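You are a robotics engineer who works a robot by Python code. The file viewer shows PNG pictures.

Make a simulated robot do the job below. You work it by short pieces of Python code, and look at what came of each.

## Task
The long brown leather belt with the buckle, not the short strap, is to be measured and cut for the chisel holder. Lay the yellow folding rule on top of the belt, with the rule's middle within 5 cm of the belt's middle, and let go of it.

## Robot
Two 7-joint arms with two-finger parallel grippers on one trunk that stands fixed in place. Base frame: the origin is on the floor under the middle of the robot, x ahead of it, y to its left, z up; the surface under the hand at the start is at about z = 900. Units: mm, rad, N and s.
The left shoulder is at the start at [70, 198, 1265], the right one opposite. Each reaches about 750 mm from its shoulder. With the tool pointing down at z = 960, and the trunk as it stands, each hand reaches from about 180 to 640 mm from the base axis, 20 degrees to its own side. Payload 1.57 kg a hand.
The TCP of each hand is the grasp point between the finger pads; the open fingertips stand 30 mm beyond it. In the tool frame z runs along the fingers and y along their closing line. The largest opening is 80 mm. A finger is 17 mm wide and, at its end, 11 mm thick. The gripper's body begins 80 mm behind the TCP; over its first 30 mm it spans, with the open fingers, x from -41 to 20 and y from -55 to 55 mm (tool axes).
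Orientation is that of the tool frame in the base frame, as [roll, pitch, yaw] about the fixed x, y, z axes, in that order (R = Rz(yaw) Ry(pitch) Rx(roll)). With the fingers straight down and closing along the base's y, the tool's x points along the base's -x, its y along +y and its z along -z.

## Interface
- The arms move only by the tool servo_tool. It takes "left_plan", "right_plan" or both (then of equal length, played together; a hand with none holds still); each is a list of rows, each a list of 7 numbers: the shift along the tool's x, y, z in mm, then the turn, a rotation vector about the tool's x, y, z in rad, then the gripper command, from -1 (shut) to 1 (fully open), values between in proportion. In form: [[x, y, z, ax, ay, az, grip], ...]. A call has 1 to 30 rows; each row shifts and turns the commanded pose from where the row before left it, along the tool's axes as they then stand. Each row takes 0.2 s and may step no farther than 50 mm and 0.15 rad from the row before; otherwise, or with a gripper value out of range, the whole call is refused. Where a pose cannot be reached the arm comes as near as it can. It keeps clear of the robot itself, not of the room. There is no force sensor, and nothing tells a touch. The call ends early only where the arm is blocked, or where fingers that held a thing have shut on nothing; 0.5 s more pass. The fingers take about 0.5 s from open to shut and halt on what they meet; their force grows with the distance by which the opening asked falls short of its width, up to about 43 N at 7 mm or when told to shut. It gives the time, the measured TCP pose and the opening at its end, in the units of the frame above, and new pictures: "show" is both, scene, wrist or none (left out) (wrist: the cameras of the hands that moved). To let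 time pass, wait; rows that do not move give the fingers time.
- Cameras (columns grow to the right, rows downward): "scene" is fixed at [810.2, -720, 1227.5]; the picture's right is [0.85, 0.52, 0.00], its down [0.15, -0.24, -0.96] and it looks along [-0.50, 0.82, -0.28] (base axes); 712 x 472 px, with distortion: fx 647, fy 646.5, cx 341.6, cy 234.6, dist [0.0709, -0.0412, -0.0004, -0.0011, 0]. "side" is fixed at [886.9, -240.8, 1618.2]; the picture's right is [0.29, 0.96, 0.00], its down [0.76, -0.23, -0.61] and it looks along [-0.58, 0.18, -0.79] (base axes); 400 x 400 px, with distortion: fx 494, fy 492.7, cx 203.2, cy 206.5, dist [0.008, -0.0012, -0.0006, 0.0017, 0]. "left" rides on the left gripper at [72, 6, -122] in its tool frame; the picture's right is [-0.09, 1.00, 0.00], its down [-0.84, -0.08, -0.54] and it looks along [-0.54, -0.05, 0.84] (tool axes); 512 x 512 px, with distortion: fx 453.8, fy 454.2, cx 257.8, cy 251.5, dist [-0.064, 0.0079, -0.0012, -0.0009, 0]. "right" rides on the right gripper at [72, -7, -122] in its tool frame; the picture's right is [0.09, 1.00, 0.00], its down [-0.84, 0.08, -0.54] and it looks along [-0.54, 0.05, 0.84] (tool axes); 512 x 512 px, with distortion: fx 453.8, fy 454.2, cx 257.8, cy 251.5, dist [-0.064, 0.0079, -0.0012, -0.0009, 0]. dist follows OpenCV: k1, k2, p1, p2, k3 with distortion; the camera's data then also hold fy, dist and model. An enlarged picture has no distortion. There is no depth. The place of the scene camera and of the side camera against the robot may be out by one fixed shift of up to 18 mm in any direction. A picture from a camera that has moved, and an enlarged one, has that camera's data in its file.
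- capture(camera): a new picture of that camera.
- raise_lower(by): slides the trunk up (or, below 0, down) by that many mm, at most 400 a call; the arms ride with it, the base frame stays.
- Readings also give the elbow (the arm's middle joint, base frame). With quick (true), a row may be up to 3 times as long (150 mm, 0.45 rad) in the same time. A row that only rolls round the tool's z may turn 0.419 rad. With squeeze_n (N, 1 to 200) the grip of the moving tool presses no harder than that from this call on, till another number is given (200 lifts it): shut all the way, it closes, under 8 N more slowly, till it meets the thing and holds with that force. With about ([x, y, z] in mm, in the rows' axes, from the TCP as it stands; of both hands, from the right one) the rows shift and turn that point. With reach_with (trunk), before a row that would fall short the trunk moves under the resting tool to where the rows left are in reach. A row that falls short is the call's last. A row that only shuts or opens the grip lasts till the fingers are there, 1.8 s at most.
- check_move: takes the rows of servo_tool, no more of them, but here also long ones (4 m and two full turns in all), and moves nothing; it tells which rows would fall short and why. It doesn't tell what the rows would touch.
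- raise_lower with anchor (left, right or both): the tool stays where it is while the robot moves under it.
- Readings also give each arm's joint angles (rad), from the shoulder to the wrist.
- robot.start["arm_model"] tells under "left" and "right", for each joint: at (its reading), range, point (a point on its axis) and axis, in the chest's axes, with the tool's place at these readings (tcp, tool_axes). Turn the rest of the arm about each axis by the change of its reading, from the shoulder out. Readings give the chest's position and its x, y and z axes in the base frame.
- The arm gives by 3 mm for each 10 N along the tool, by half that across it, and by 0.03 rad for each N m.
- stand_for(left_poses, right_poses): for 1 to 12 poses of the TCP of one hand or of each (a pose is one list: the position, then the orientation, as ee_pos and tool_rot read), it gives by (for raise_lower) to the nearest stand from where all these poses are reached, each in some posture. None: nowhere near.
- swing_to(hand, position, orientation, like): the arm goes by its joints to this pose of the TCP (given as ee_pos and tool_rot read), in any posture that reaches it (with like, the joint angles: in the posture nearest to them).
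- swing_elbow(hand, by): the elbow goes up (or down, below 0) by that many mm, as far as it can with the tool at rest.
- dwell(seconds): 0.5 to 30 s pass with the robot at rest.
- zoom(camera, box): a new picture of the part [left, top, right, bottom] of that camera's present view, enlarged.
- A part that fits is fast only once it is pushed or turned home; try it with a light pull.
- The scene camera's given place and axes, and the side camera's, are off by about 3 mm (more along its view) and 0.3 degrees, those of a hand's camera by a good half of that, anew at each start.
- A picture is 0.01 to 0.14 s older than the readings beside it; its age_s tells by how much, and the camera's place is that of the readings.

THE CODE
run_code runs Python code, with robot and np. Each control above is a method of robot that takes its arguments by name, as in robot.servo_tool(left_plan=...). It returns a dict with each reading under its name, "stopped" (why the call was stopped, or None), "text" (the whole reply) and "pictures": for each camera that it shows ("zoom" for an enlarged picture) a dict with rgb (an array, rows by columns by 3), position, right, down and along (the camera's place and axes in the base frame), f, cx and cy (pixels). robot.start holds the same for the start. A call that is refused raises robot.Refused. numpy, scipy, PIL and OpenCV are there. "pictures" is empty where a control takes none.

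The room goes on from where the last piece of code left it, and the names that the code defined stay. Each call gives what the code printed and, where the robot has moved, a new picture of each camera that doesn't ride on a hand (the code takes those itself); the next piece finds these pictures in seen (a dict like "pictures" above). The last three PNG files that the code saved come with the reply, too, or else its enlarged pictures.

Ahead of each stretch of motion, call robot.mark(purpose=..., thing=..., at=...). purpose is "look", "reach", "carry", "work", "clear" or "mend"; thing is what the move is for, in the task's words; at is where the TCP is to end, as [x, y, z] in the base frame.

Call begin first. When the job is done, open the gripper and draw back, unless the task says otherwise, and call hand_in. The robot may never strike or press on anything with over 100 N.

Request:
begin()

```text
The code runs in /workdir/runs/start0.
time_s: 0.0
left_ee_pos: [470.5, 62.2, 1207.6]
left_tool_rot: [-3.141, -0.002, -3.14]
left_gripper_width: 80.0
left_joint angles: [1.723, 0.457, -1.246, 1.644, 1.745, -1.948, 1.241]
left_elbow: [302.5, 286.3, 1308.7]
right_ee_pos: [396.6, -271.2, 1157.7]
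right_tool_rot: [3.141, -0.001, 3.141]
right_gripper_width: 79.9
right_joint angles: [1.323, 1.211, -0.932, 1.752, -1.587, 1.984, -2.632]
right_elbow: [178.2, -423.3, 1255.1]
trunk travel left (down, up): [-839.0, 101.0]
chest position: [3.6, -0.5, 1265.8]
chest axes: [[1.0, -0.0002, -0.0027], [0.0002, 1.0, 0.0008], [0.0027, -0.0008, 1.0]]
at 0 s; pictures: scene, side
```

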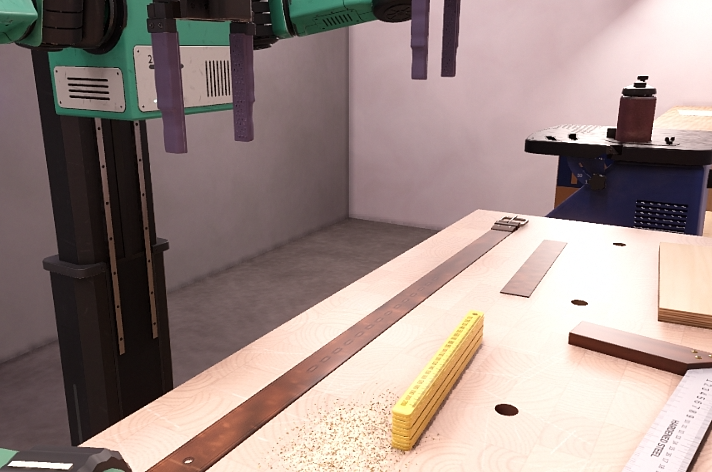

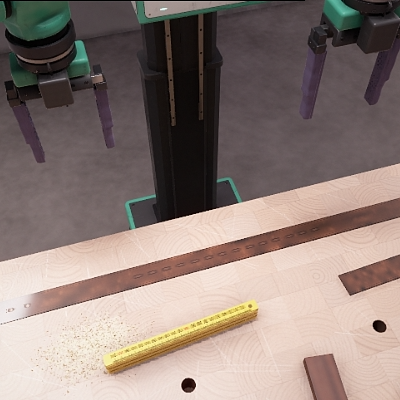

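```python
from PIL import Image
print(robot.start.keys())
for k,v in robot.start.items():
    if k not in('pictures',): print(k, v)
P={}
for c in ['scene','side','left','right']:
    r=robot.capture(camera=c)
    P[c]=r['pictures'][c]
    print(c,{k:v for k,v in P[c].items() if k!='rgb'})
Image.fromarray(P['left']['rgb']).resize((1024,1024),Image.LANCZOS).save('l.png')
Image.fromarray(P['right']['rgb']).resize((1024,1024),Image.LANCZOS).save('r.png')
Image.fromarray(P['scene']['rgb']).resize((1424,944),Image.LANCZOS).save('s.png')
```

```text
dict_keys(['stopped', 'text', 'time_s', 'left_ee_pos', 'left_tool_rot', 'left_gripper_width', 'left_joint angles', 'left_elbow', 'right_ee_pos', 'right_tool_rot', 'right_gripper_width', 'right_joint angles', 'right_elbow', 'trunk travel left (down, up)', 'chest position', 'chest axes', 'pictures', 'arm_model'])
stopped None
text time_s: 0.0
left_ee_pos: [470.5, 62.2, 1207.6]
left_tool_rot: [-3.141, -0.002, -3.14]
left_gripper_width: 80.0
left_joint angles: [1.723, 0.457, -1.246, 1.644, 1.745, -1.948, 1.241]
left_elbow: [302.5, 286.3, 1308.7]
right_ee_pos: [396.6, -271.2, 1157.7]
right_tool_rot: [3.141, -0.001, 3.141]
right_gripper_width: 79.9
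right_joint angles: [1.323, 1.211, -0.932, 1.752, -1.587, 1.984, -2.632]
right_elbow: [178.2, -423.3, 1255.1]
trunk travel left (down, up): [-839.0, 101.0]
chest position: [3.6, -0.5, 1265.8]
chest axes: [[1.0, -0.0002, -0.0027], [0.0002, 1.0, 0.0008], [0.0027, -0.0008, 1.0]]
time_s 0.0
left_ee_pos [470.5, 62.2, 1207.6]
left_tool_rot [-3.141, -0.002, -3.14]
left_gripper_width 80.0
left_joint angles [1.723, 0.457, -1.246, 1.644, 1.745, -1.948, 1.241]
left_elbow [302.5, 286.3, 1308.7]
right_ee_pos [396.6, -271.2, 1157.7]
right_tool_rot [3.141, -0.001, 3.141]
right_gripper_width 79.9
right_joint angles [1.323, 1.211, -0.932, 1.752, -1.587, 1.984, -2.632]
right_elbow [178.2, -423.3, 1255.1]
trunk travel left (down, up) [-839.0, 101.0]
chest position [3.6, -0.5, 1265.8]
chest axes [[1.0, -0.0002, -0.0027], [0.0002, 1.0, 0.0008], [0.0027, -0.0008, 1.0]]
arm_model {'left': {'at': [1.72229, 0.45815, -1.24564, 1.6434, 1.74533, -1.94709, 1.24163], 'range': [[-1.15192, 2.96706], [-0.40143, 2.56563], [-2.56563, 2.56563], [0.03491, 2.51327], [-2.86234, 2.86234], [-2.00713, 2.00713], [-3.00197, 3.00197]], 'point': [[66.6, 134.6, 0.4], [66.6, 199.4, 0.3], [133.0, 232.5, 10.6], [298.1, 286.3, 45.3], [350.8, 216.6, 83.6], [463.2, 64.7, 155.5], [463.4, 64.6, 100.5]], 'axis': [[0.0, -1.0, 0.0008], [-0.1537, 0.0008, 0.9881], [-0.8862, -0.4424, -0.1375], [0.2852, -0.2873, -0.9144], [-0.2997, 0.8795, -0.3698], [-0.9461, -0.3239, -0.0035], [-0.0041, 0.0011, 1.0]], 'slides': [False, False, False, False, False, False, False], 'tcp': [464.1, 64.4, -54.5], 'tool_axes': [[-1.0, -0.0008, -0.0041], [-0.0008, 1.0, -0.0011], [0.0041, -0.0011, -1.0]]}, 'right': {'at': [1.32313, 1.21178, -0.93201, 1.75283, -1.58633, 1.98409, -2.63178], 'range': [[-1.15192, 2.96706], [-0.40143, 2.56563], [-2.56563, 2.56563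], [0.03491, 2.51327], [-2.86234, 2.86234], [-2.00713, 2.00713], [-3.00197, 3.00197]], 'point': [[66.6, -132.5, 0.6], [66.6, -197.3, 0.6], [92.1, -267.5, -5.7], [176.0, -423.4, -9.4], [262.5, -406.8, 27.2], [389.1, -269.9, 105.5], [389.4, -270.0, 50.5]], 'axis': [[0.0, -1.0, 0.0008], [-0.2424, -0.0008, -0.9702], [0.3408, -0.9363, -0.0844], [-0.3469, -0.2087, 0.9144], [0.7976, 0.4472, 0.4047], [-0.4879, 0.8729, -0.0029], [0.0043, -0.001, -1.0]], 'slides': [False, False, False, False, False, False, False], 'tcp': [390.0, -270.1, -104.5], 'tool_axes': [[-1.0, 0.0002, -0.0043], [0.0002, 1.0, -0.001], [0.0043, -0.001, -1.0]]}}
scene {'position': array([ 810.2, -720. , 1227.5]), 'right': array([0.8524, 0.5229, 0.    ]), 'down': array([ 0.147 , -0.2397, -0.9596]), 'along': array([-0.5018,  0.818 , -0.2812]), 'f': 647.0, 'cx': 341.6, 'cy': 234.6, 'fy': 646.5, 'dist': array([ 0.0709, -0.0412, -0.0004, -0.0011,  0.    ]), 'model': 'radial', 'age_s': 0.098}
side {'position': array([ 886.9, -240.8, 1618.2]), 'right': array([0.2944, 0.9557, 0.    ]), 'down': array([ 0.7592, -0.2339, -0.6073]), 'along': array([-0.5804,  0.1788, -0.7944]), 'f': 494.0, 'cx': 203.2, 'cy': 206.5, 'fy': 492.7, 'dist': array([ 0.008 , -0.0012, -0.0006,  0.0017,  0.    ]), 'model': 'radial', 'age_s': 0.075}
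left {'position': array([ 399.7,   69.4, 1328.1]), 'right': array([ 9.140e-02,  9.958e-01, -2.000e-04]), 'down': array([ 0.837 , -0.0768,  0.5418]), 'along': array([ 0.5396, -0.0497, -0.8405]), 'f': 453.8, 'cx': 257.8, 'cy': 251.5, 'fy': 454.2, 'dist': array([-0.064 ,  0.0079, -0.0012, -0.0009,  0.    ]), 'model': 'radial', 'age_s': 0.104}
right {'position': array([ 323.4, -280.6, 1279.8]), 'right': array([-0.0924,  0.9957,  0.001 ]), 'down': array([0.8374, 0.0772, 0.5411]), 'along': array([ 0.5387,  0.0509, -0.8409]), 'f': 453.8, 'cx': 257.8, 'cy': 251.5, 'fy': 454.2, 'dist': array([-0.064 ,  0.0079, -0.0012, -0.0009,  0.    ]), 'model': 'radial', 'age_s': 0.097}
at 0 s; pictures: l.png, r.png, s.png
```

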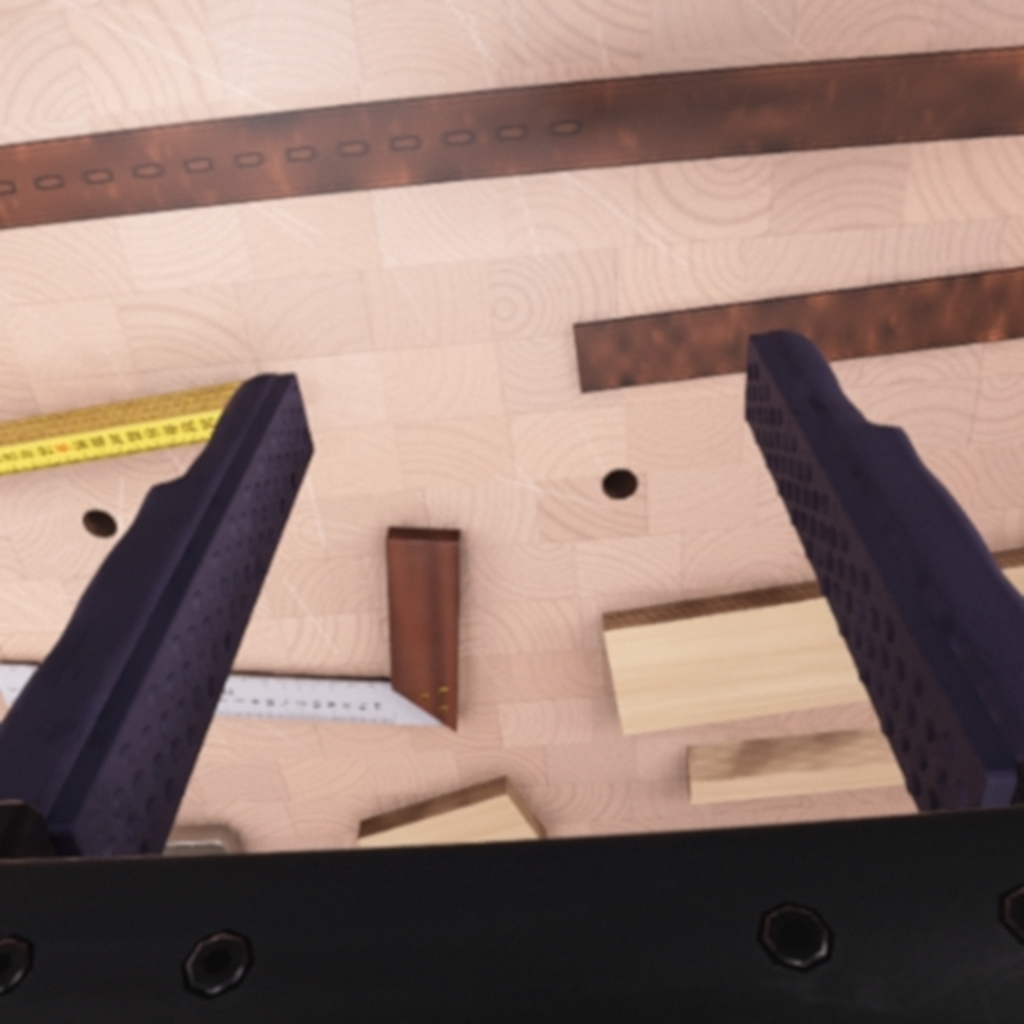

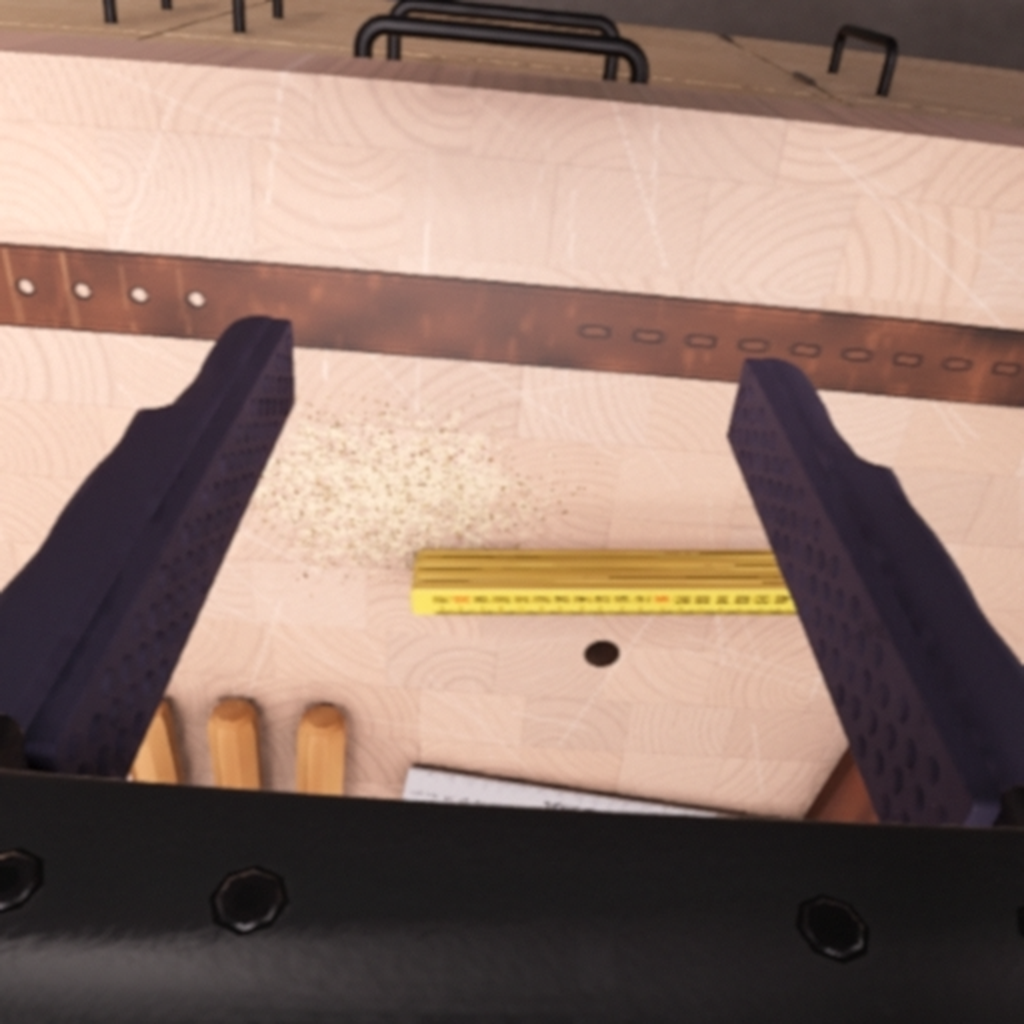

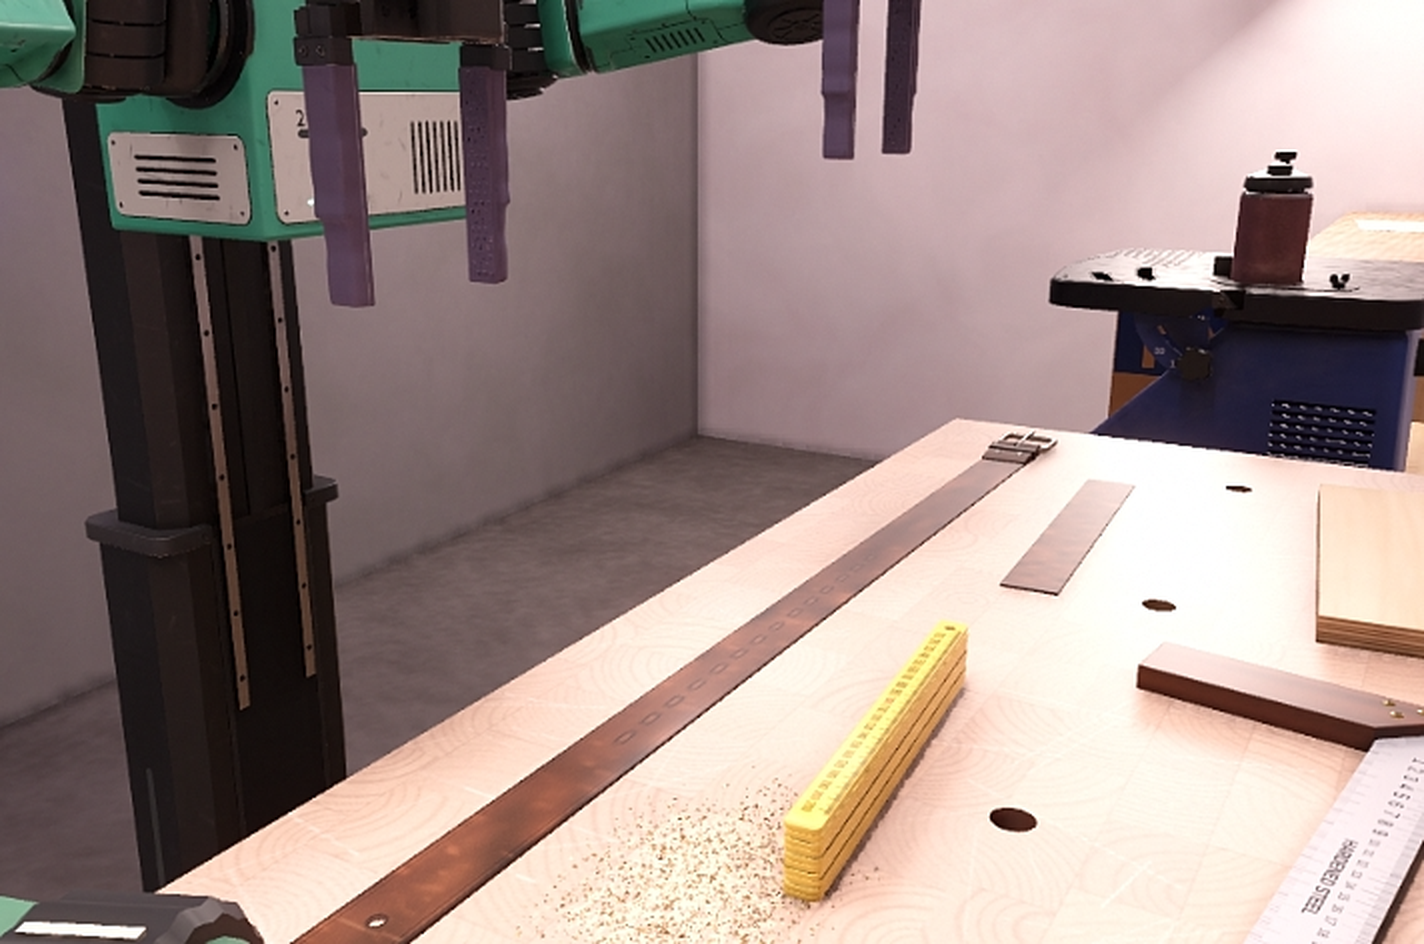

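```python
import cv2
from scipy.spatial.transform import Rotation as Rot
def Kof(p): return np.array([[p['f'],0,p['cx']],[0,p.get('fy',p['f']),p['cy']],[0,0,1.]])
def Dof(p): return np.array(p.get('dist',np.zeros(5)),float)
def ray(p,u,v):
    n=cv2.undistortPoints(np.array([[[u,v]]],float),Kof(p),Dof(p))[0,0]
    d=n[0]*np.array(p['right'])+n[1]*np.array(p['down'])+np.array(p['along'])
    return np.array(p['position'],float),d/np.linalg.norm(d)
def onz(p,u,v,z=900):
    o,d=ray(p,u,v); return o+d*(z-o[2])/d[2]
def proj(p,X):
    X=np.atleast_2d(np.array(X,float))-p['position']
    Rm=np.array([p['right'],p['down'],p['along']])
    c=X@Rm.T
    return cv2.projectPoints(c,np.zeros(3),np.zeros(3),Kof(p),Dof(p))[0][:,0]
def tri(*obs):
    A=np.zeros((3,3));b=np.zeros(3);rs=[]
    for p,u,v in obs:
        o,d=ray(p,u,v);M=np.eye(3)-np.outer(d,d);A+=M;b+=M@o;rs.append((o,M))
    X=np.linalg.solve(A,b)
    return X,[round(float(np.linalg.norm(M@(X-o))),1) for o,M in rs]
def ortho(p,x0,x1,y0,y1,z=900,s=1.0):
    # rows: x growing downward; columns: y growing to the right
    xs=np.arange(x0,x1,1/s);ys=np.arange(y0,y1,1/s)
    Y,X=np.meshgrid(ys,xs)
    pts=np.stack([X.ravel(),Y.ravel(),np.full(X.size,z)],1)
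    uv=proj(p,pts).reshape(X.shape+(2,)).astype(np.float32)
    c=(pts-p['position'])@np.array([p['right'],p['down'],p['along']]).T
    bad=((c[:,2]<=0)|(np.hypot(c[:,0],c[:,1])>1.1*c[:,2])).reshape(X.shape)
    uv[bad]=-10
    return cv2.remap(p['rgb'],uv[...,0],uv[...,1],cv2.INTER_CUBIC)
np.set_printoptions(precision=1,suppress=True)
ims=[ortho(P[c],250,750,-700,800) for c in ['scene','side','left','right']]
Image.fromarray(np.vstack(ims)).save('o.png')
Z1=robot.zoom(camera='scene',box=[470,195,550,250])['pictures']['zoom']
Z2=robot.zoom(camera='scene',box=[360,300,520,460])['pictures']['zoom']
print(Z1['rgb'].shape,{k:v for k,v in Z1.items() if k!='rgb'})
Image.fromarray(Z1['rgb']).save('z1.png');Image.fromarray(Z2['rgb']).save('z2.png')
```

```text
(475, 712, 3) {'position': array([ 810.2, -720. , 1227.5]), 'right': array([0.9, 0.5, 0. ]), 'down': array([ 0.1, -0.2, -1. ]), 'along': array([-0.5,  0.8, -0.3]), 'f': 5590.0, 'cx': -1092.4, 'cy': 341.6, 'age_s': 0.098}
at 0 s; pictures: o.png, z1.png, z2.png
```

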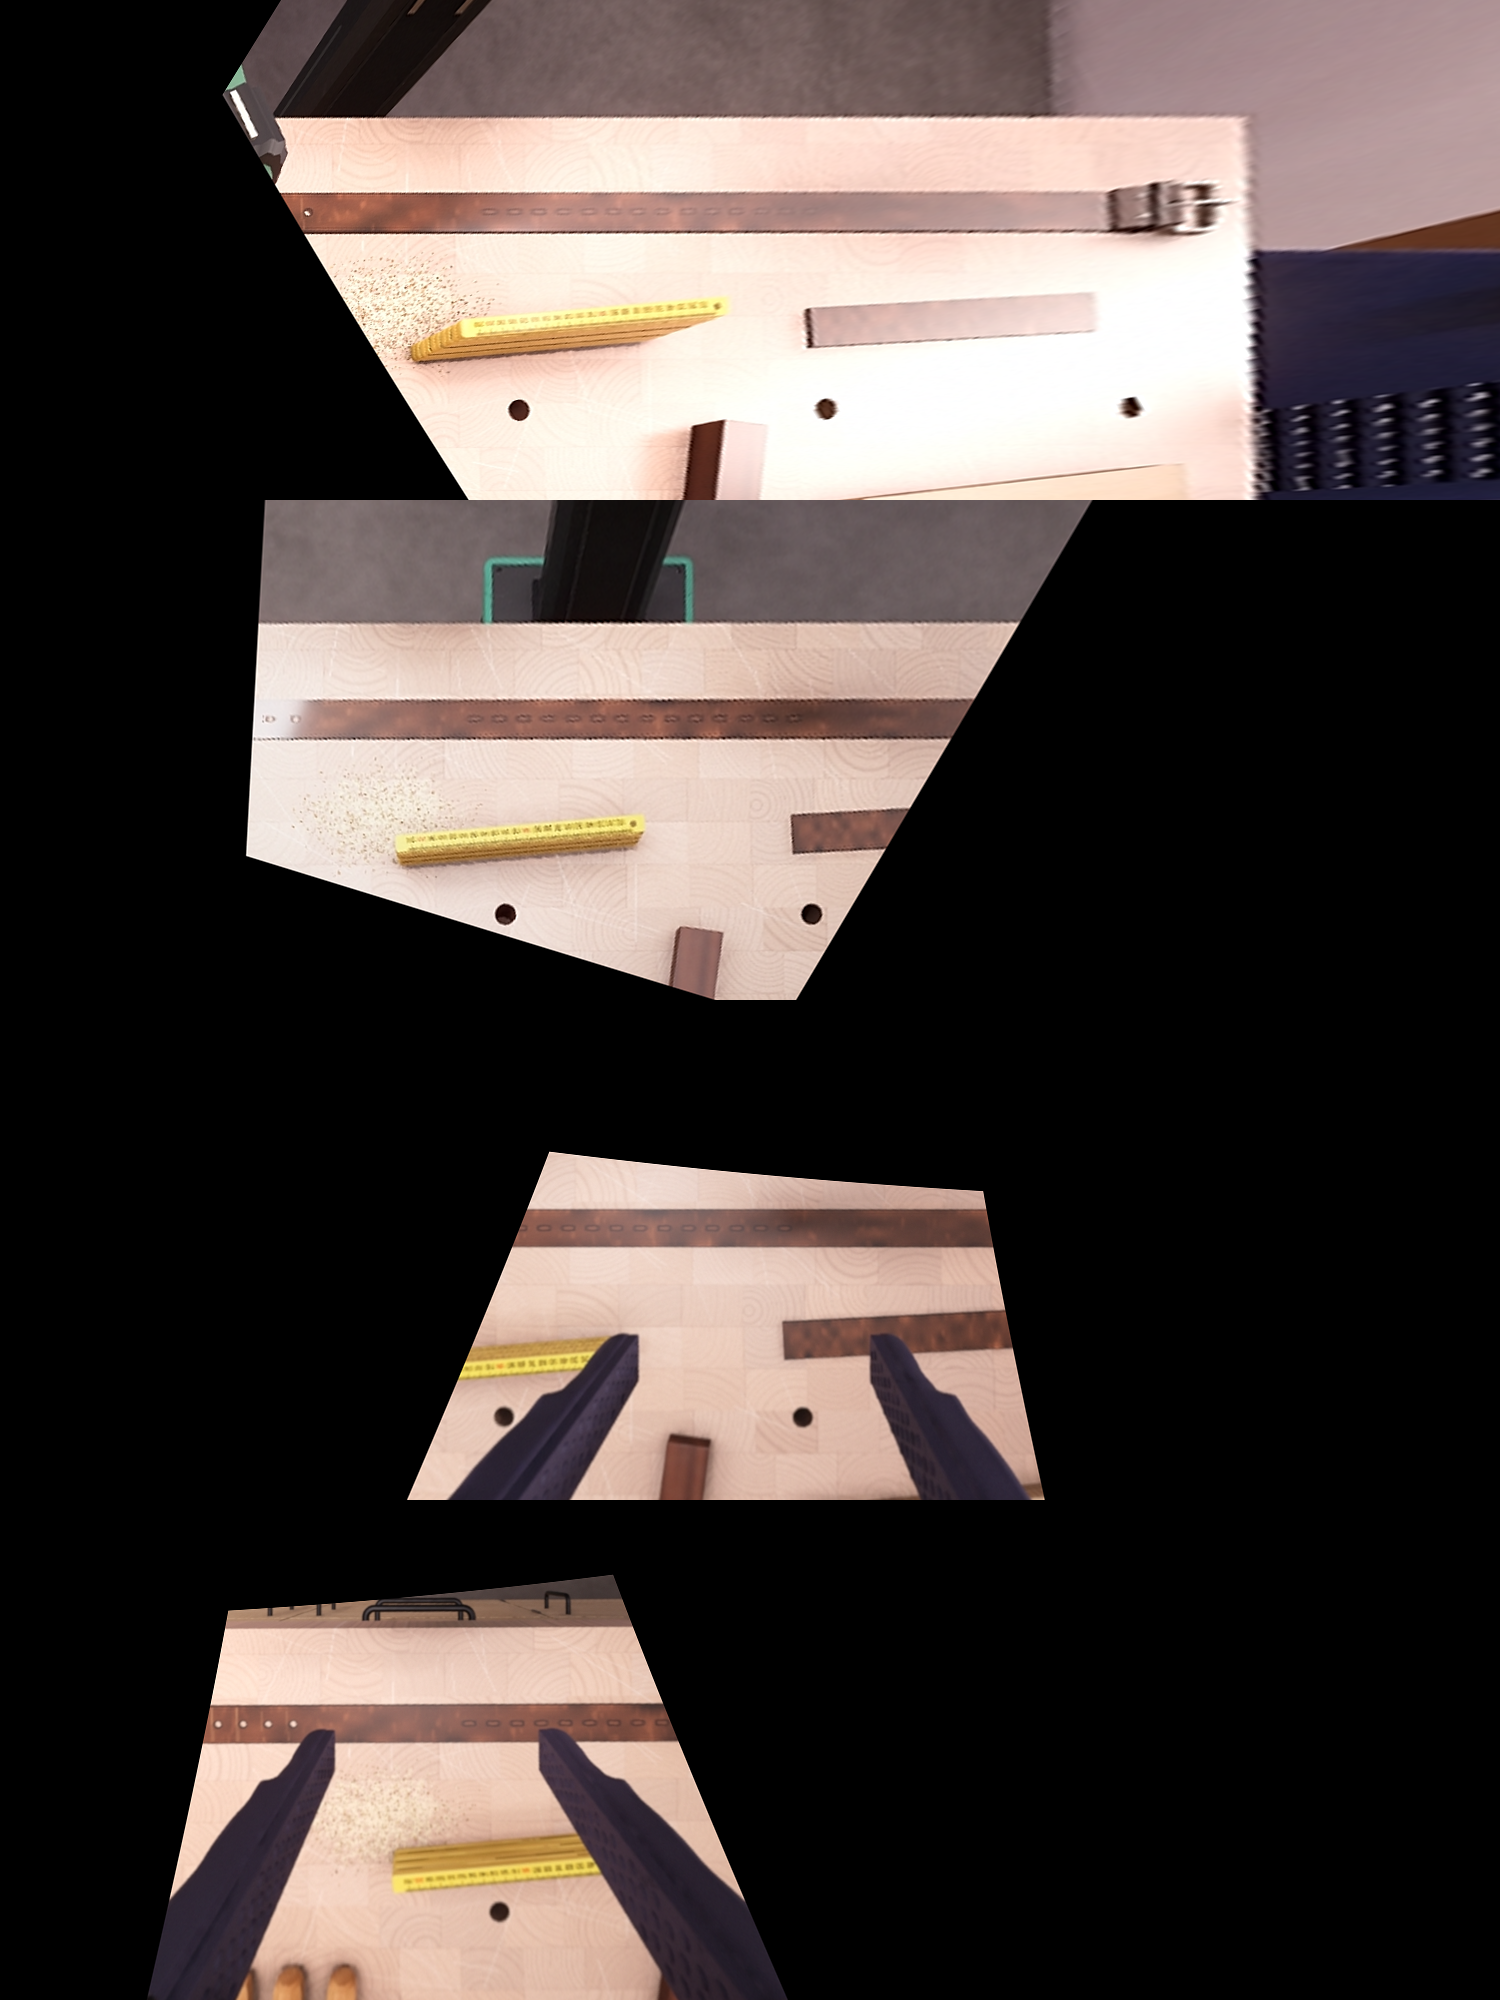

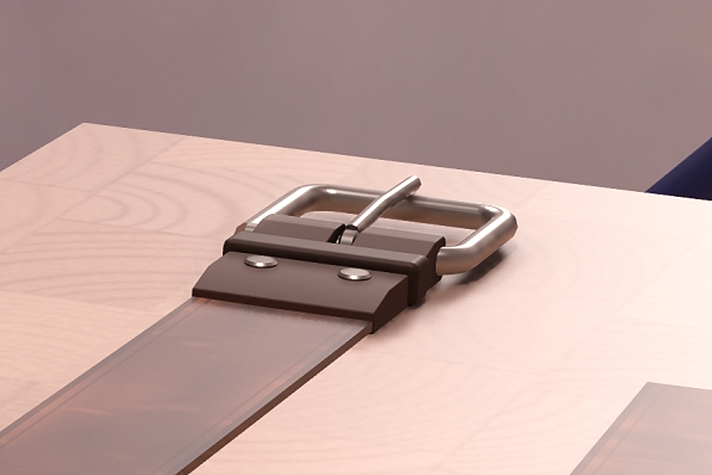

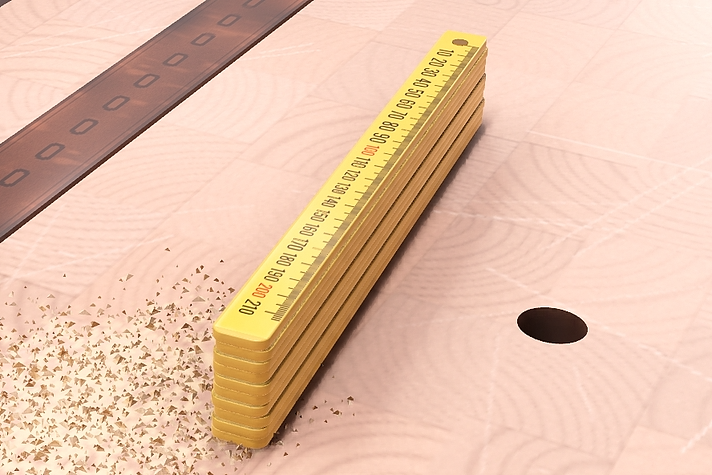

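```python
Z3=robot.zoom(camera='right',box=[190,200,410,420])['pictures']['zoom']
Z4=robot.zoom(camera='left',box=[0,140,160,300])['pictures']['zoom']
Z5=robot.zoom(camera='side',box=[90,220,270,400])['pictures']['zoom']
for n,z in (('z3',Z3),('z4',Z4),('z5',Z5)):
    print(z['rgb'].shape,{k:v for k,v in z.items() if k!='rgb'})
    im=Image.fromarray(z['rgb']); im.resize((im.width*2,im.height*2),Image.LANCZOS).save(n+'.png')
```

```text
(512, 512, 3) {'position': array([ 323.4, -280.6, 1279.8]), 'right': array([-0.1,  1. ,  0. ]), 'down': array([0.8, 0.1, 0.5]), 'along': array([ 0.5,  0.1, -0.8]), 'f': 1039.5, 'cx': 156.7, 'cy': 118.8, 'age_s': 0.097}
(512, 512, 3) {'position': array([ 399.7,   69.4, 1328.1]), 'right': array([ 0.1,  1. , -0. ]), 'down': array([ 0.8, -0.1,  0.5]), 'along': array([ 0.5, -0. , -0.8]), 'f': 1403.0, 'cx': 814.9, 'cy': 354.9, 'age_s': 0.104}
(400, 400, 3) {'position': array([ 886.9, -240.8, 1618.2]), 'right': array([0.3, 1. , 0. ]), 'down': array([ 0.8, -0.2, -0.6]), 'along': array([-0.6,  0.2, -0.8]), 'f': 1095.2, 'cx': 251.6, 'cy': -30.2, 'age_s': 0.075}
at 0 s; pictures: z3.png, z4.png, z5.png
```

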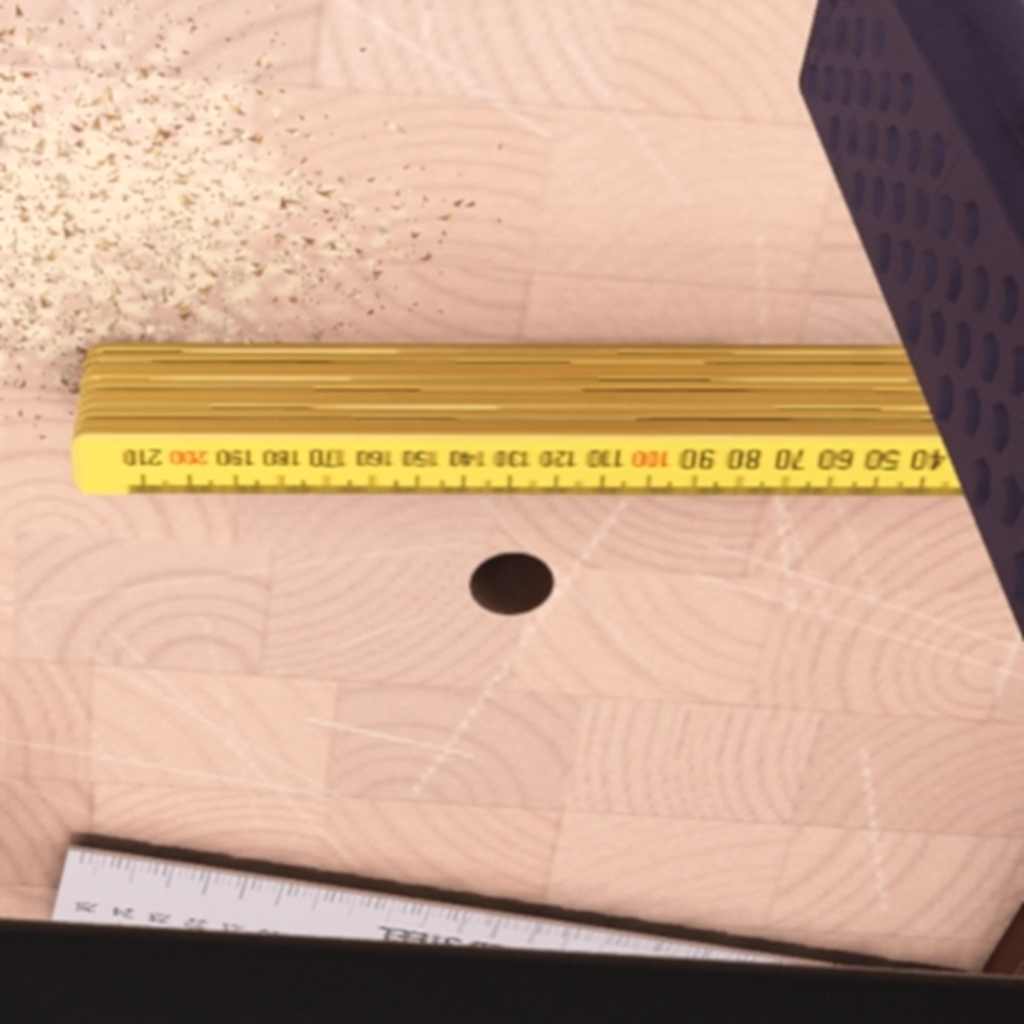

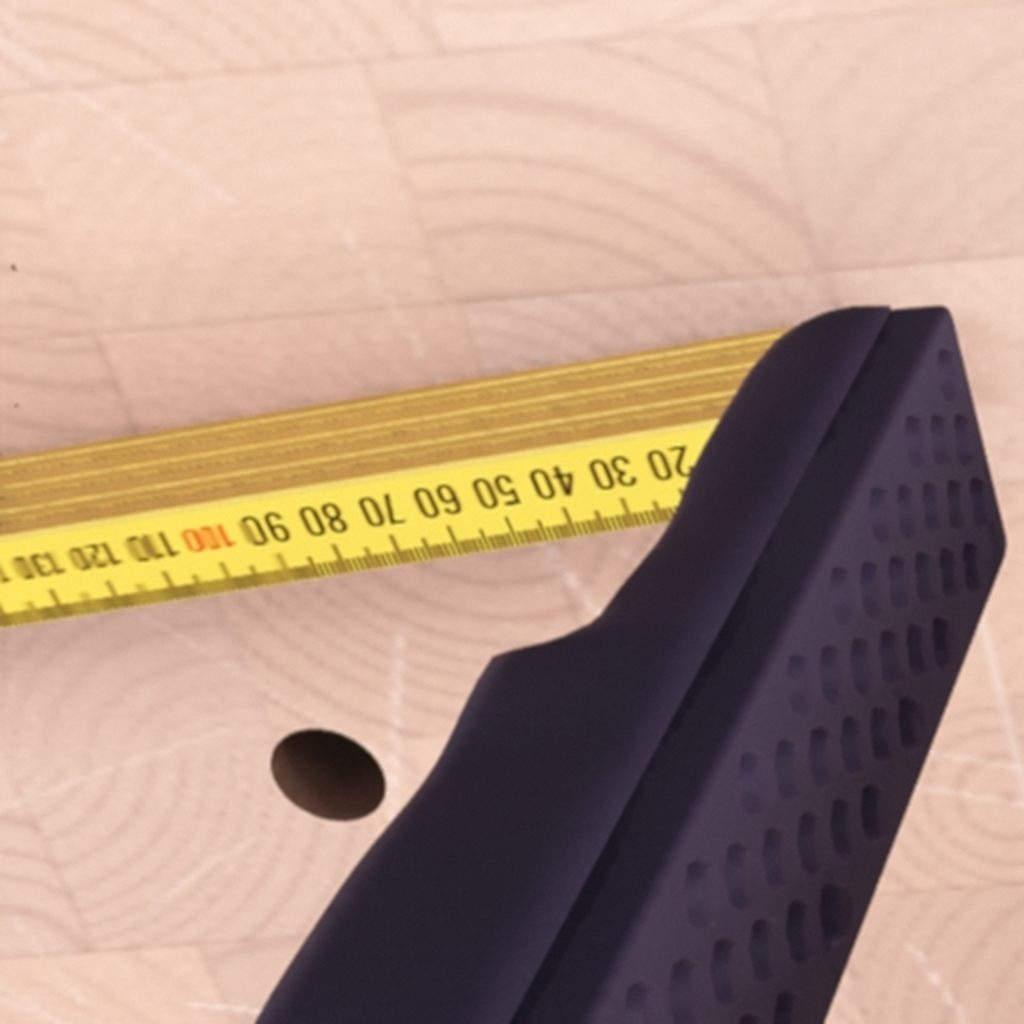

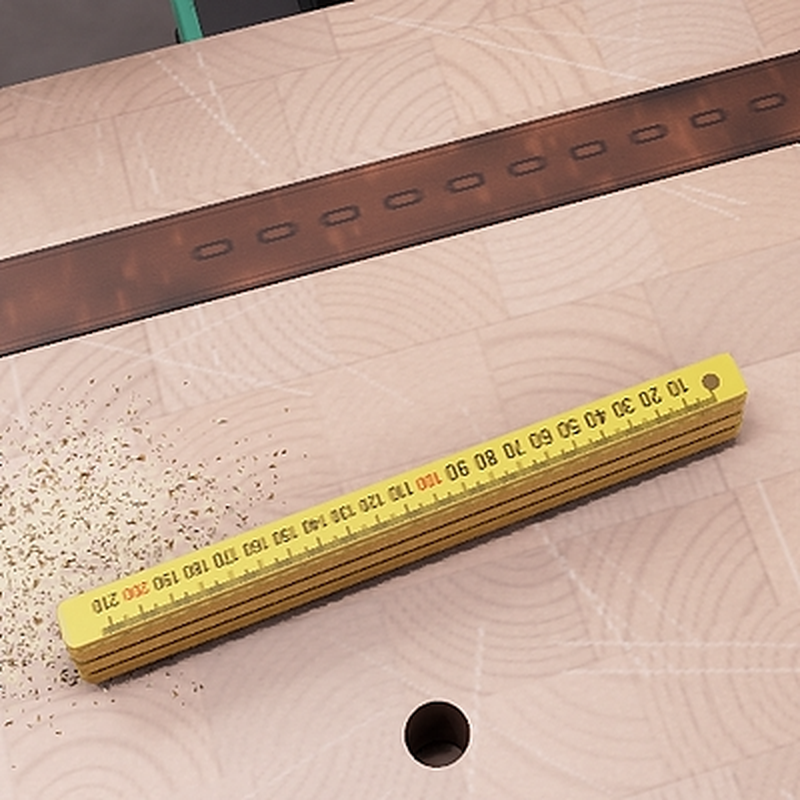

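```python
h=lambda u,v:((u+.5)/2-.5,(v+.5)/2-.5)
hole=tri((Z3,*h(511,583)),(Z4,*h(328,774)));print('hole',hole)
n100=tri((Z3,*h(650,459)),(Z4,*h(209,537)));print('100',n100)
n50=tri((Z3,*h(881,460)),(Z4,*h(496,492)));print('50',n50)
hole2=tri((Z2,552,325),(Z5,*h(437,734)));print('hole fixed',hole2)
n100f=tri((Z2,370,154),(Z5,*h(429,481)));print('100 fixed',n100f)
n200f=tri((Z2,261,291),(Z5,*h(136,590)));print('200 fixed',n200f)
riv=tri((Z2,460,42),(Z5,*h(711,381)));print('rivet fixed',riv)
print('shift',hole[0]-hole2[0],n100[0]-n100f[0])
# embossing marks
R_=P['right'];L_=P['left']
print('mark4', tri((R_,*h(753,345)),(L_,*h(49,182))))
print('mark9', tri((R_,*h(1007,368)),(L_,*h(301,154))))
print('mark1 fixed', tri((Z2,13,177),(Z5,*h(212,250))), onz(R_,*h(595,331),903))
zt=n100[0][2]
for nm,uv in dict(endnear=(76,435),endfar=(76,493),near2=(930,436),far2=(955,494)).items():
    print(nm,onz(Z3,*h(*uv),zt))
for nm,uv in dict(b1=(100,345),b2=(900,347)).items():
    print(nm,onz(Z3,*h(*uv),hole[0][2]))
for nm,uv in dict(n1=(0,536),f1=(0,628),n2=(715,421),f2=(672,522)).items():
    print(nm,onz(Z4,*h(*uv),zt))
for nm,uv in dict(b1=(0,461),b2=(785,326)).items():
    print(nm,onz(Z4,*h(*uv),hole[0][2]))
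sh=(hole[0]-hole2[0]+n100[0]-n100f[0])/2
for nm,uv in dict(a=(56,603),b=(68,650),c=(729,351),d=(748,392)).items():
    print(nm,onz(Z5,*h(*uv),n100f[0][2])+sh)
```

```text
hole (array([ 669.2, -199.4,  893.4]), [1.3, 1.3])
100 (array([ 600.7, -181.7,  927.4]), [1.3, 1.3])
50 (array([ 596.2, -132. ,  928.1]), [1.6, 1.6])
hole fixed (array([ 665.4, -195.4,  907.9]), [1.4, 1.4])
100 fixed (array([ 596.2, -177.4,  939.8]), [1.1, 1.1])
200 fixed (array([ 604.9, -276.4,  941.7]), [1.1, 1.1])
rivet fixed (array([589.9, -76.7, 940.8]), [1.5, 1.5])
shift [  3.8  -4.  -14.5] [  4.5  -4.3 -12.4]
mark4 (array([ 476.6, -158. ,  895.2]), [2.0, 2.0])
mark9 (array([475.9, -35.9, 896.6]), [2.7, 2.7])
mark1 fixed (array([ 485.4, -225.8,  924.7]), [1.8, 1.8]) [ 471.6 -231.5  903. ]
endnear [ 603.9 -305.5  927.4]
endfar [ 620.  -305.   927.4]
near2 [ 587.3 -122.8  927.4]
far2 [ 602.6 -113.3  927.4]
b1 [ 604.3 -303.2  893.4]
b2 [ 588.1 -120.9  893.4]
n1 [ 598.9 -216.4  927.4]
f1 [ 615.9 -223.5  927.4]
n2 [589.  -94.5 927.4]
f2 [ 606.4 -106.4  927.4]
b1 [ 601.3 -234.6  893.4]
b2 [588.6 -91.8 893.4]
a [ 606.1 -305.5  926.4]
b [ 622.1 -304.5  926.4]
c [586.5 -70.7 926.4]
d [602.7 -70.  926.4]
at 0 s; pictures: none, as the robot has not moved
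```

```python
np.set_printoptions(precision=3,suppress=True)
def Rof(rpy): return Rot.from_euler('xyz',rpy)
def Rdown(deg,lean=0):
    # tool x at angle deg (from base x, about z), z down; lean: tips outward along +x
    a=np.radians(deg); x=np.array([np.cos(a),np.sin(a),0]); z=np.array([0,0,-1.]); y=np.cross(z,x)
    R=Rot.from_matrix(np.stack([x,y,z],1))
    return Rot.from_rotvec(-np.radians(lean)*x)*R
def rows_from(p,R,poses):
    rows=[]
    for q,S,g in poses:
        d=R.inv().apply(np.array(q,float)-p); w=(R.inv()*S).as_rotvec()
        rows.append([*map(float,d),*map(float,w),float(g)]); p=np.array(q,float);R=S
    return rows
p0=np.array(robot.start['right_ee_pos']);R0=Rof(robot.start['right_tool_rot'])
Rg=Rdown(94.9);Rp=Rdown(90)
G=np.array([603.7,-187.7,932]);T=np.array([476,-60,936.])
print(robot.stand_for(right_poses=[[*G,*Rg.as_euler('xyz')],[*(G+[0,0,50]),*Rg.as_euler('xyz')],[*T,*Rp.as_euler('xyz')]])['text'])
print(robot.check_move(right_plan=rows_from(p0,R0,[(G+[-50,0,150],Rg,0),(G+[0,0,50],Rg,0),(G,Rg,0)]))['text'])
print(robot.check_move(right_plan=rows_from(p0,R0,[(G+[-50,0,150],Rg,0),(G+[-30,0,50],Rg,0),(T+[0,0,40],Rp,0),(T,Rp,0),(T+[0,0,60],Rp,0)]))['text'])
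Za=robot.zoom(camera='side',box=[0,0,170,170])['pictures']['zoom']
Zb=robot.zoom(camera='scene',box=[0,372,150,472])['pictures']['zoom']
```

```text
by: None
right hand would fall short: row 3 (row 3: joint 5 at its end (1 is at the shoulder); short by 10.0 mm and 0.0 rad; another posture of the arm reaches the last pose; with reach_with the robot looks for a place from which the rows are in reach)
every row is in reach
at 0 s; pictures: scene, side, 014_zoom.png, 015_zoom.png
```

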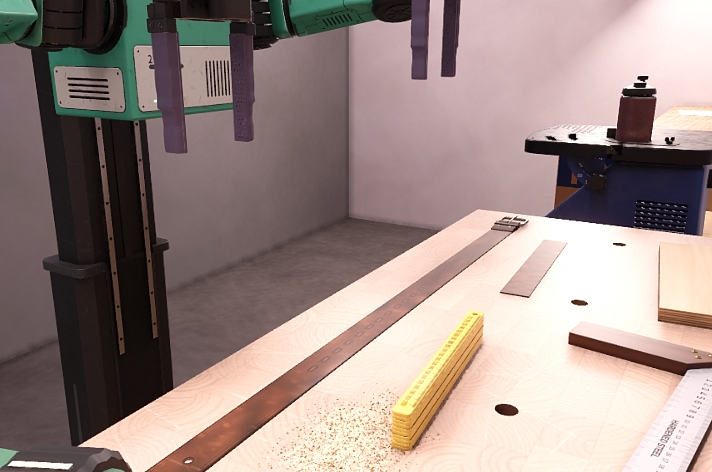

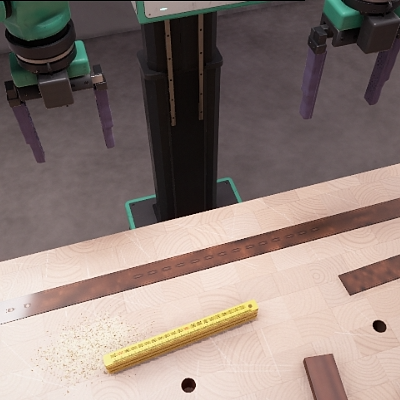

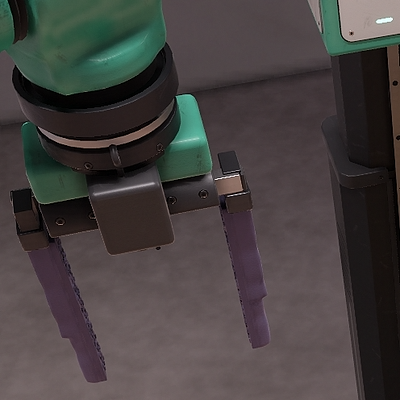

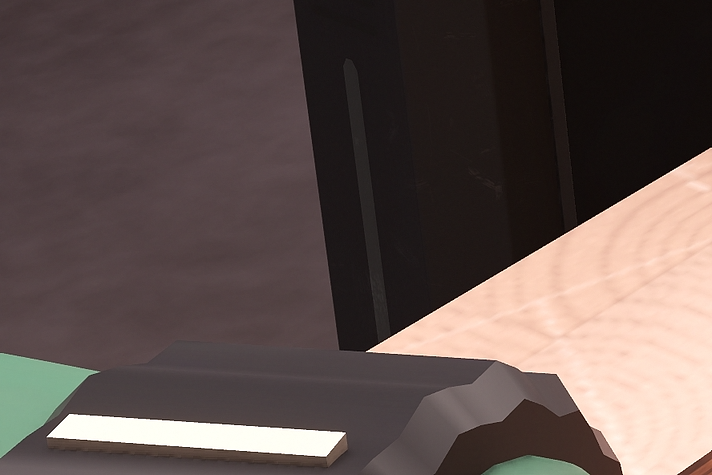

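```python
AM=robot.start['arm_model']
def fk(q,hand='right',chest=None,axes=None):
    m=AM[hand]; chest=np.array(robot.start['chest position'] if chest is None else chest); axes=np.array(robot.start['chest axes'] if axes is None else axes)
    Rr=np.eye(3);t=np.zeros(3);pts=[]
    for i in range(7):
        a=np.array(m['axis'][i]);a=a/np.linalg.norm(a);p=np.array(m['point'][i])
        pts.append(Rr@p+t)
        Ri=Rot.from_rotvec(a*(q[i]-m['at'][i])).as_matrix()
        t=t+Rr@(p-Ri@p);Rr=Rr@Ri
    tcp=Rr@np.array(m['tcp'])+t; Rt=Rr@np.array(m['tool_axes']).T
    return chest+axes.T@tcp,axes.T@Rt,[chest+axes.T@p for p in pts]
q0=np.array(robot.start['right_joint angles'])
print(fk(q0)[0])
for e in [0.035,0.1,0.2,0.3,0.4,0.5,0.6,0.8,1.0]:
    q=q0.copy();q[3]=e;pts=fk(q)[2];print(e,np.linalg.norm(pts[5]-pts[1]))
S=fk(q0)[2][1];print('shoulder',S)
for lean in [0,3,5,8,10]:
    W=G-210*Rdown(94.9,lean).as_matrix()[:,2];print(lean,W,np.linalg.norm(W-S))
for nm,ps in dict(G=[[*G,*Rg.as_euler('xyz')]],G50=[[*(G+[0,0,50]),*Rg.as_euler('xyz')]],T=[[*T,*Rp.as_euler('xyz')]]).items():
    print(nm,robot.stand_for(right_poses=ps)['text'])
for lean in [0,2,3,5,8]:
    Rl=Rdown(94.9,lean)
    print(lean,robot.stand_for(right_poses=[[*G,*Rl.as_euler('xyz')]])['text'],robot.check_move(right_plan=rows_from(p0,R0,[(G+[-50,0,150],Rl,0),(G+[0,0,50],Rl,0),(G,Rl,0)]))['text'])
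```

```text
[ 393.499 -270.56  1159.949]
0.035 537.9867448670184
0.1 537.4610394565682
0.2 535.5490235289682
0.3 532.304285990356
0.4 527.7350436567631
0.5 521.8528727015117
0.6 514.6726843169303
0.8 496.4943835711247
1.0 473.3848096258238
shoulder [  70.162 -197.814 1266.062]
0 [ 603.7 -187.7 1142. ] 547.8653001098083
3 [ 592.75  -188.639 1141.712] 537.2567304257307
5 [ 585.464 -189.263 1141.201] 530.2826382850272
8 [ 574.58  -190.196 1139.956] 519.9986440225601
10 [ 567.367 -190.815 1138.81 ] 513.2787280348072
G by: None
G50 by: None
T by: -100.0
0 by: None right hand would fall short: row 3 (row 3: joint 5 at its end (1 is at the shoulder); short by 10.0 mm and 0.0 rad; another posture of the arm reaches the last pose; with reach_with the robot looks for a place from which the rows are in reach)
2 by: None every row is in reach
3 by: None every row is in reach
5 by: -100.0 every row is in reach
8 by: -100.0 every row is in reach
at 0 s; pictures: scene, side
```

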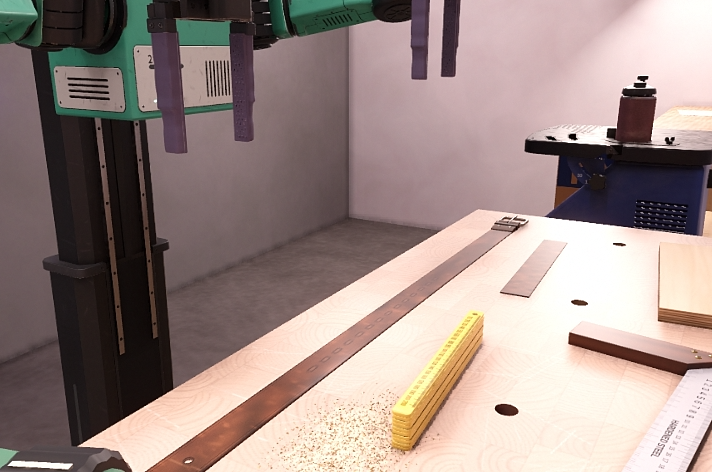

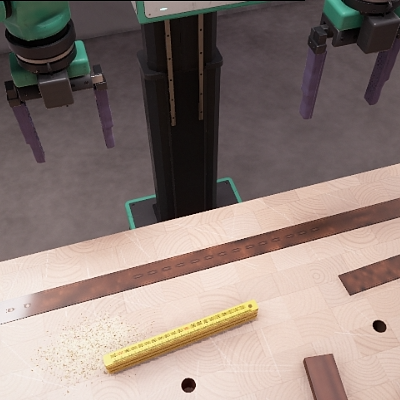

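```python
def campose(p,R):
    M=R.as_matrix(); M0=R0.as_matrix(); c=dict(P['right'])
    c['position']=p+M@(M0.T@(P['right']['position']-p0))
    for k in('right','down','along'): c[k]=M@M0.T@P['right'][k]
    return c
def visible(p,R,X,w):
    c=campose(p,R); u,v=proj(c,X)[0]
    if not(5<u<507 and 5<v<380+u*0.058): return False
    o=R.inv().apply(c['position']-p); e=R.inv().apply(np.array(X,float)-p)
    for z in np.arange(-80,32,2.):
        q=o+(e-o)*(z-o[2])/(e[2]-o[2])
        if abs(q[0])<12 and w/2-1<abs(q[1])<w/2+14: return False
    return True
LEAN=4
Rg=Rdown(94.9,LEAN)
pre=G-60*Rg.as_matrix()[:,2]
ys=np.arange(-500,-721,-10)
print(ys)
for s,sz in [(0.2,0.05),(0.3,0.1),(0.4,0.15),(0.5,0.2)]:
    p=p0+(pre-p0)*np.array([s,s,sz])
    for fr in [0.3,0.45,0.6,0.75,0.9]:
        R=R0*Rot.from_rotvec((R0.inv()*Rg).as_rotvec()*fr)
        print(p.round(0),fr,*[''.join('#' if visible(p,R,[476,y,898],w) else '.' for y in ys) for w in (80,60,45)])
```

```text
[-500 -510 -520 -530 -540 -550 -560 -570 -580 -590 -600 -610 -620 -630
 -640 -650 -660 -670 -680 -690 -700 -710 -720]
[ 437. -255. 1149.] 0.3 ##..................... ##..................... ##.....................
[ 437. -255. 1149.] 0.45 .....####.............. #########.............. #########..............
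[ 437. -255. 1149.] 0.6 ....................... ..................####. .#####################.
[ 437. -255. 1149.] 0.75 ################....... ....................... .......................
[ 437. -255. 1149.] 0.9 ##############......... ##############......... ##############.........
[ 457. -246. 1141.] 0.3 ....................... ....................... .......................
[ 457. -246. 1141.] 0.45 #####.................. #####.................. #####..................
[ 457. -246. 1141.] 0.6 ....................... ......############..... ##################.....
[ 457. -246. 1141.] 0.75 ########............... ....................... .......................
[ 457. -246. 1141.] 0.9 ############........... ############........... .......................
[ 478. -238. 1133.] 0.3 ....................... ....................... .......................
[ 478. -238. 1133.] 0.45 ##..................... ##..................... ##.....................
[ 478. -238. 1133.] 0.6 ....................... ############........... ############...........
[ 478. -238. 1133.] 0.75 ....................... ....................... .......................
[ 478. -238. 1133.] 0.9 ###########............ ###########............ .......................
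[ 498. -230. 1125.] 0.3 ....................... ....................... .......................
[ 498. -230. 1125.] 0.45 ....................... ....................... .......................
[ 498. -230. 1125.] 0.6 ....##................. ######................. ######.................
[ 498. -230. 1125.] 0.75 ....................... ....................... #############..........
[ 498. -230. 1125.] 0.9 #########.............. ....................... .......................
at 0 s; pictures: none, as the robot has not moved
```

```python
for p in ([470,-255,1148],[490,-252,1145],[490,-258,1150]):
    p=np.array(p,float)
    for fr in [0.58,0.62,0.66,0.70,0.74]:
        R=R0*Rot.from_rotvec((R0.inv()*Rg).as_rotvec()*fr)
        print(p.round(0),fr,*[''.join('#' if visible(p,R,[476,y,898],w) else '.' for y in ys) for w in (50,45)])
def gcmd(w): return w/40-1
def prof(n):
    # trapezoid speed profile
    v=np.minimum(1,np.minimum(np.arange(1,n+1),np.arange(n,0,-1))/2.0); return np.cumsum(v)/v.sum()
def slerp(Ra,Rb,f): return Ra*Rot.from_rotvec((Ra.inv()*Rb).as_rotvec()*f)
def bez(cp,n=200):
    from math import comb
    cp=np.array(cp,float);k=len(cp)-1;t=np.linspace(0,1,n)[:,None]
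    return sum(comb(k,i)*t**i*(1-t)**(k-i)*cp[i] for i in range(k+1))
def along(pts,fs):
    s=np.r_[0,np.cumsum(np.linalg.norm(np.diff(pts,axis=0),axis=1))];s/=s[-1]
    return np.stack([np.interp(fs,s,pts[:,i]) for i in range(3)],1)
B=np.array([472,-255,1148.]);RB=slerp(R0,Rg,0.64)
f=prof(8);seg1=[(q,slerp(R0,RB,a),gcmd(80-35*a)) for q,a in zip(along(bez([p0,[435,-266,1157],B]),f),f)]
f=prof(8);seg2=[(q,slerp(RB,Rg,min(1,a*1.3)),gcmd(45)) for q,a in zip(along(bez([B,[540,-232,1130],pre+[-5,0,70],pre]),f),f)]
seg3=[(pre+(G-pre)*a,Rg,gcmd(45)) for a in prof(4)]
rows=rows_from(p0,R0,seg1+seg2+seg3)
print(np.array(rows))
print(robot.check_move(right_plan=rows)['text'])
```

```text
[ 470. -255. 1148.] 0.58 ##############......... ##############.........
[ 470. -255. 1148.] 0.62 ###################.... ###################....
[ 470. -255. 1148.] 0.66 #####################.. #####################..
[ 470. -255. 1148.] 0.7 .............#.##.#.... ..#################....
[ 470. -255. 1148.] 0.74 ....................... .......................
[ 490. -252. 1145.] 0.58 ##########............. ##########.............
[ 490. -252. 1145.] 0.62 ##############......... ##############.........
[ 490. -252. 1145.] 0.66 ####################... ####################...
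[ 490. -252. 1145.] 0.7 ####################... ####################...
[ 490. -252. 1145.] 0.74 ..............#..#..... ##################.....
[ 490. -258. 1150.] 0.58 ###########............ ###########............
[ 490. -258. 1150.] 0.62 ###############........ ###############........
[ 490. -258. 1150.] 0.66 #####################.. #####################..
[ 490. -258. 1150.] 0.7 #####################.. #####################..
[ 490. -258. 1150.] 0.74 ...............#.#..... ###################....
[[ -5.511   0.78    0.138  -0.003  -0.002   0.068   0.938]
 [-10.84    2.481   0.566  -0.005  -0.005   0.136   0.812]
 [-10.291   4.139   0.979  -0.005  -0.005   0.136   0.688]
 [ -9.477   5.678   1.394  -0.005  -0.005   0.136   0.562]
 [ -8.423   7.055   1.808  -0.005  -0.005   0.136   0.438]
 [ -7.163   8.232   2.216  -0.005  -0.005   0.136   0.312]
 [ -5.735   9.18    2.615  -0.005  -0.005   0.136   0.188]
 [ -2.121   4.936   1.462  -0.003  -0.002   0.068   0.125]
 [ -4.064  14.624   5.379  -0.002  -0.002   0.05    0.125]
 [ -4.523  28.268  14.692  -0.004  -0.004   0.099   0.125]
 [  0.289  25.929  19.07   -0.004  -0.004   0.099   0.125]
 [  3.827  22.491  22.71   -0.004  -0.004   0.099   0.125]
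 [  5.957  18.15   25.906  -0.004  -0.004   0.099   0.125]
 [  6.385  12.909  28.772  -0.003  -0.003   0.088   0.125]
 [  4.472   6.792  31.103   0.      0.      0.      0.125]
 [  0.565   0.93   16.061   0.      0.      0.      0.125]
 [  0.      0.     10.     -0.      0.      0.      0.125]
 [ -0.     -0.     20.      0.      0.      0.      0.125]
 [  0.     -0.     20.      0.      0.      0.      0.125]
 [  0.      0.     10.      0.      0.      0.      0.125]]
every row is in reach
at 0 s; pictures: scene, side
```

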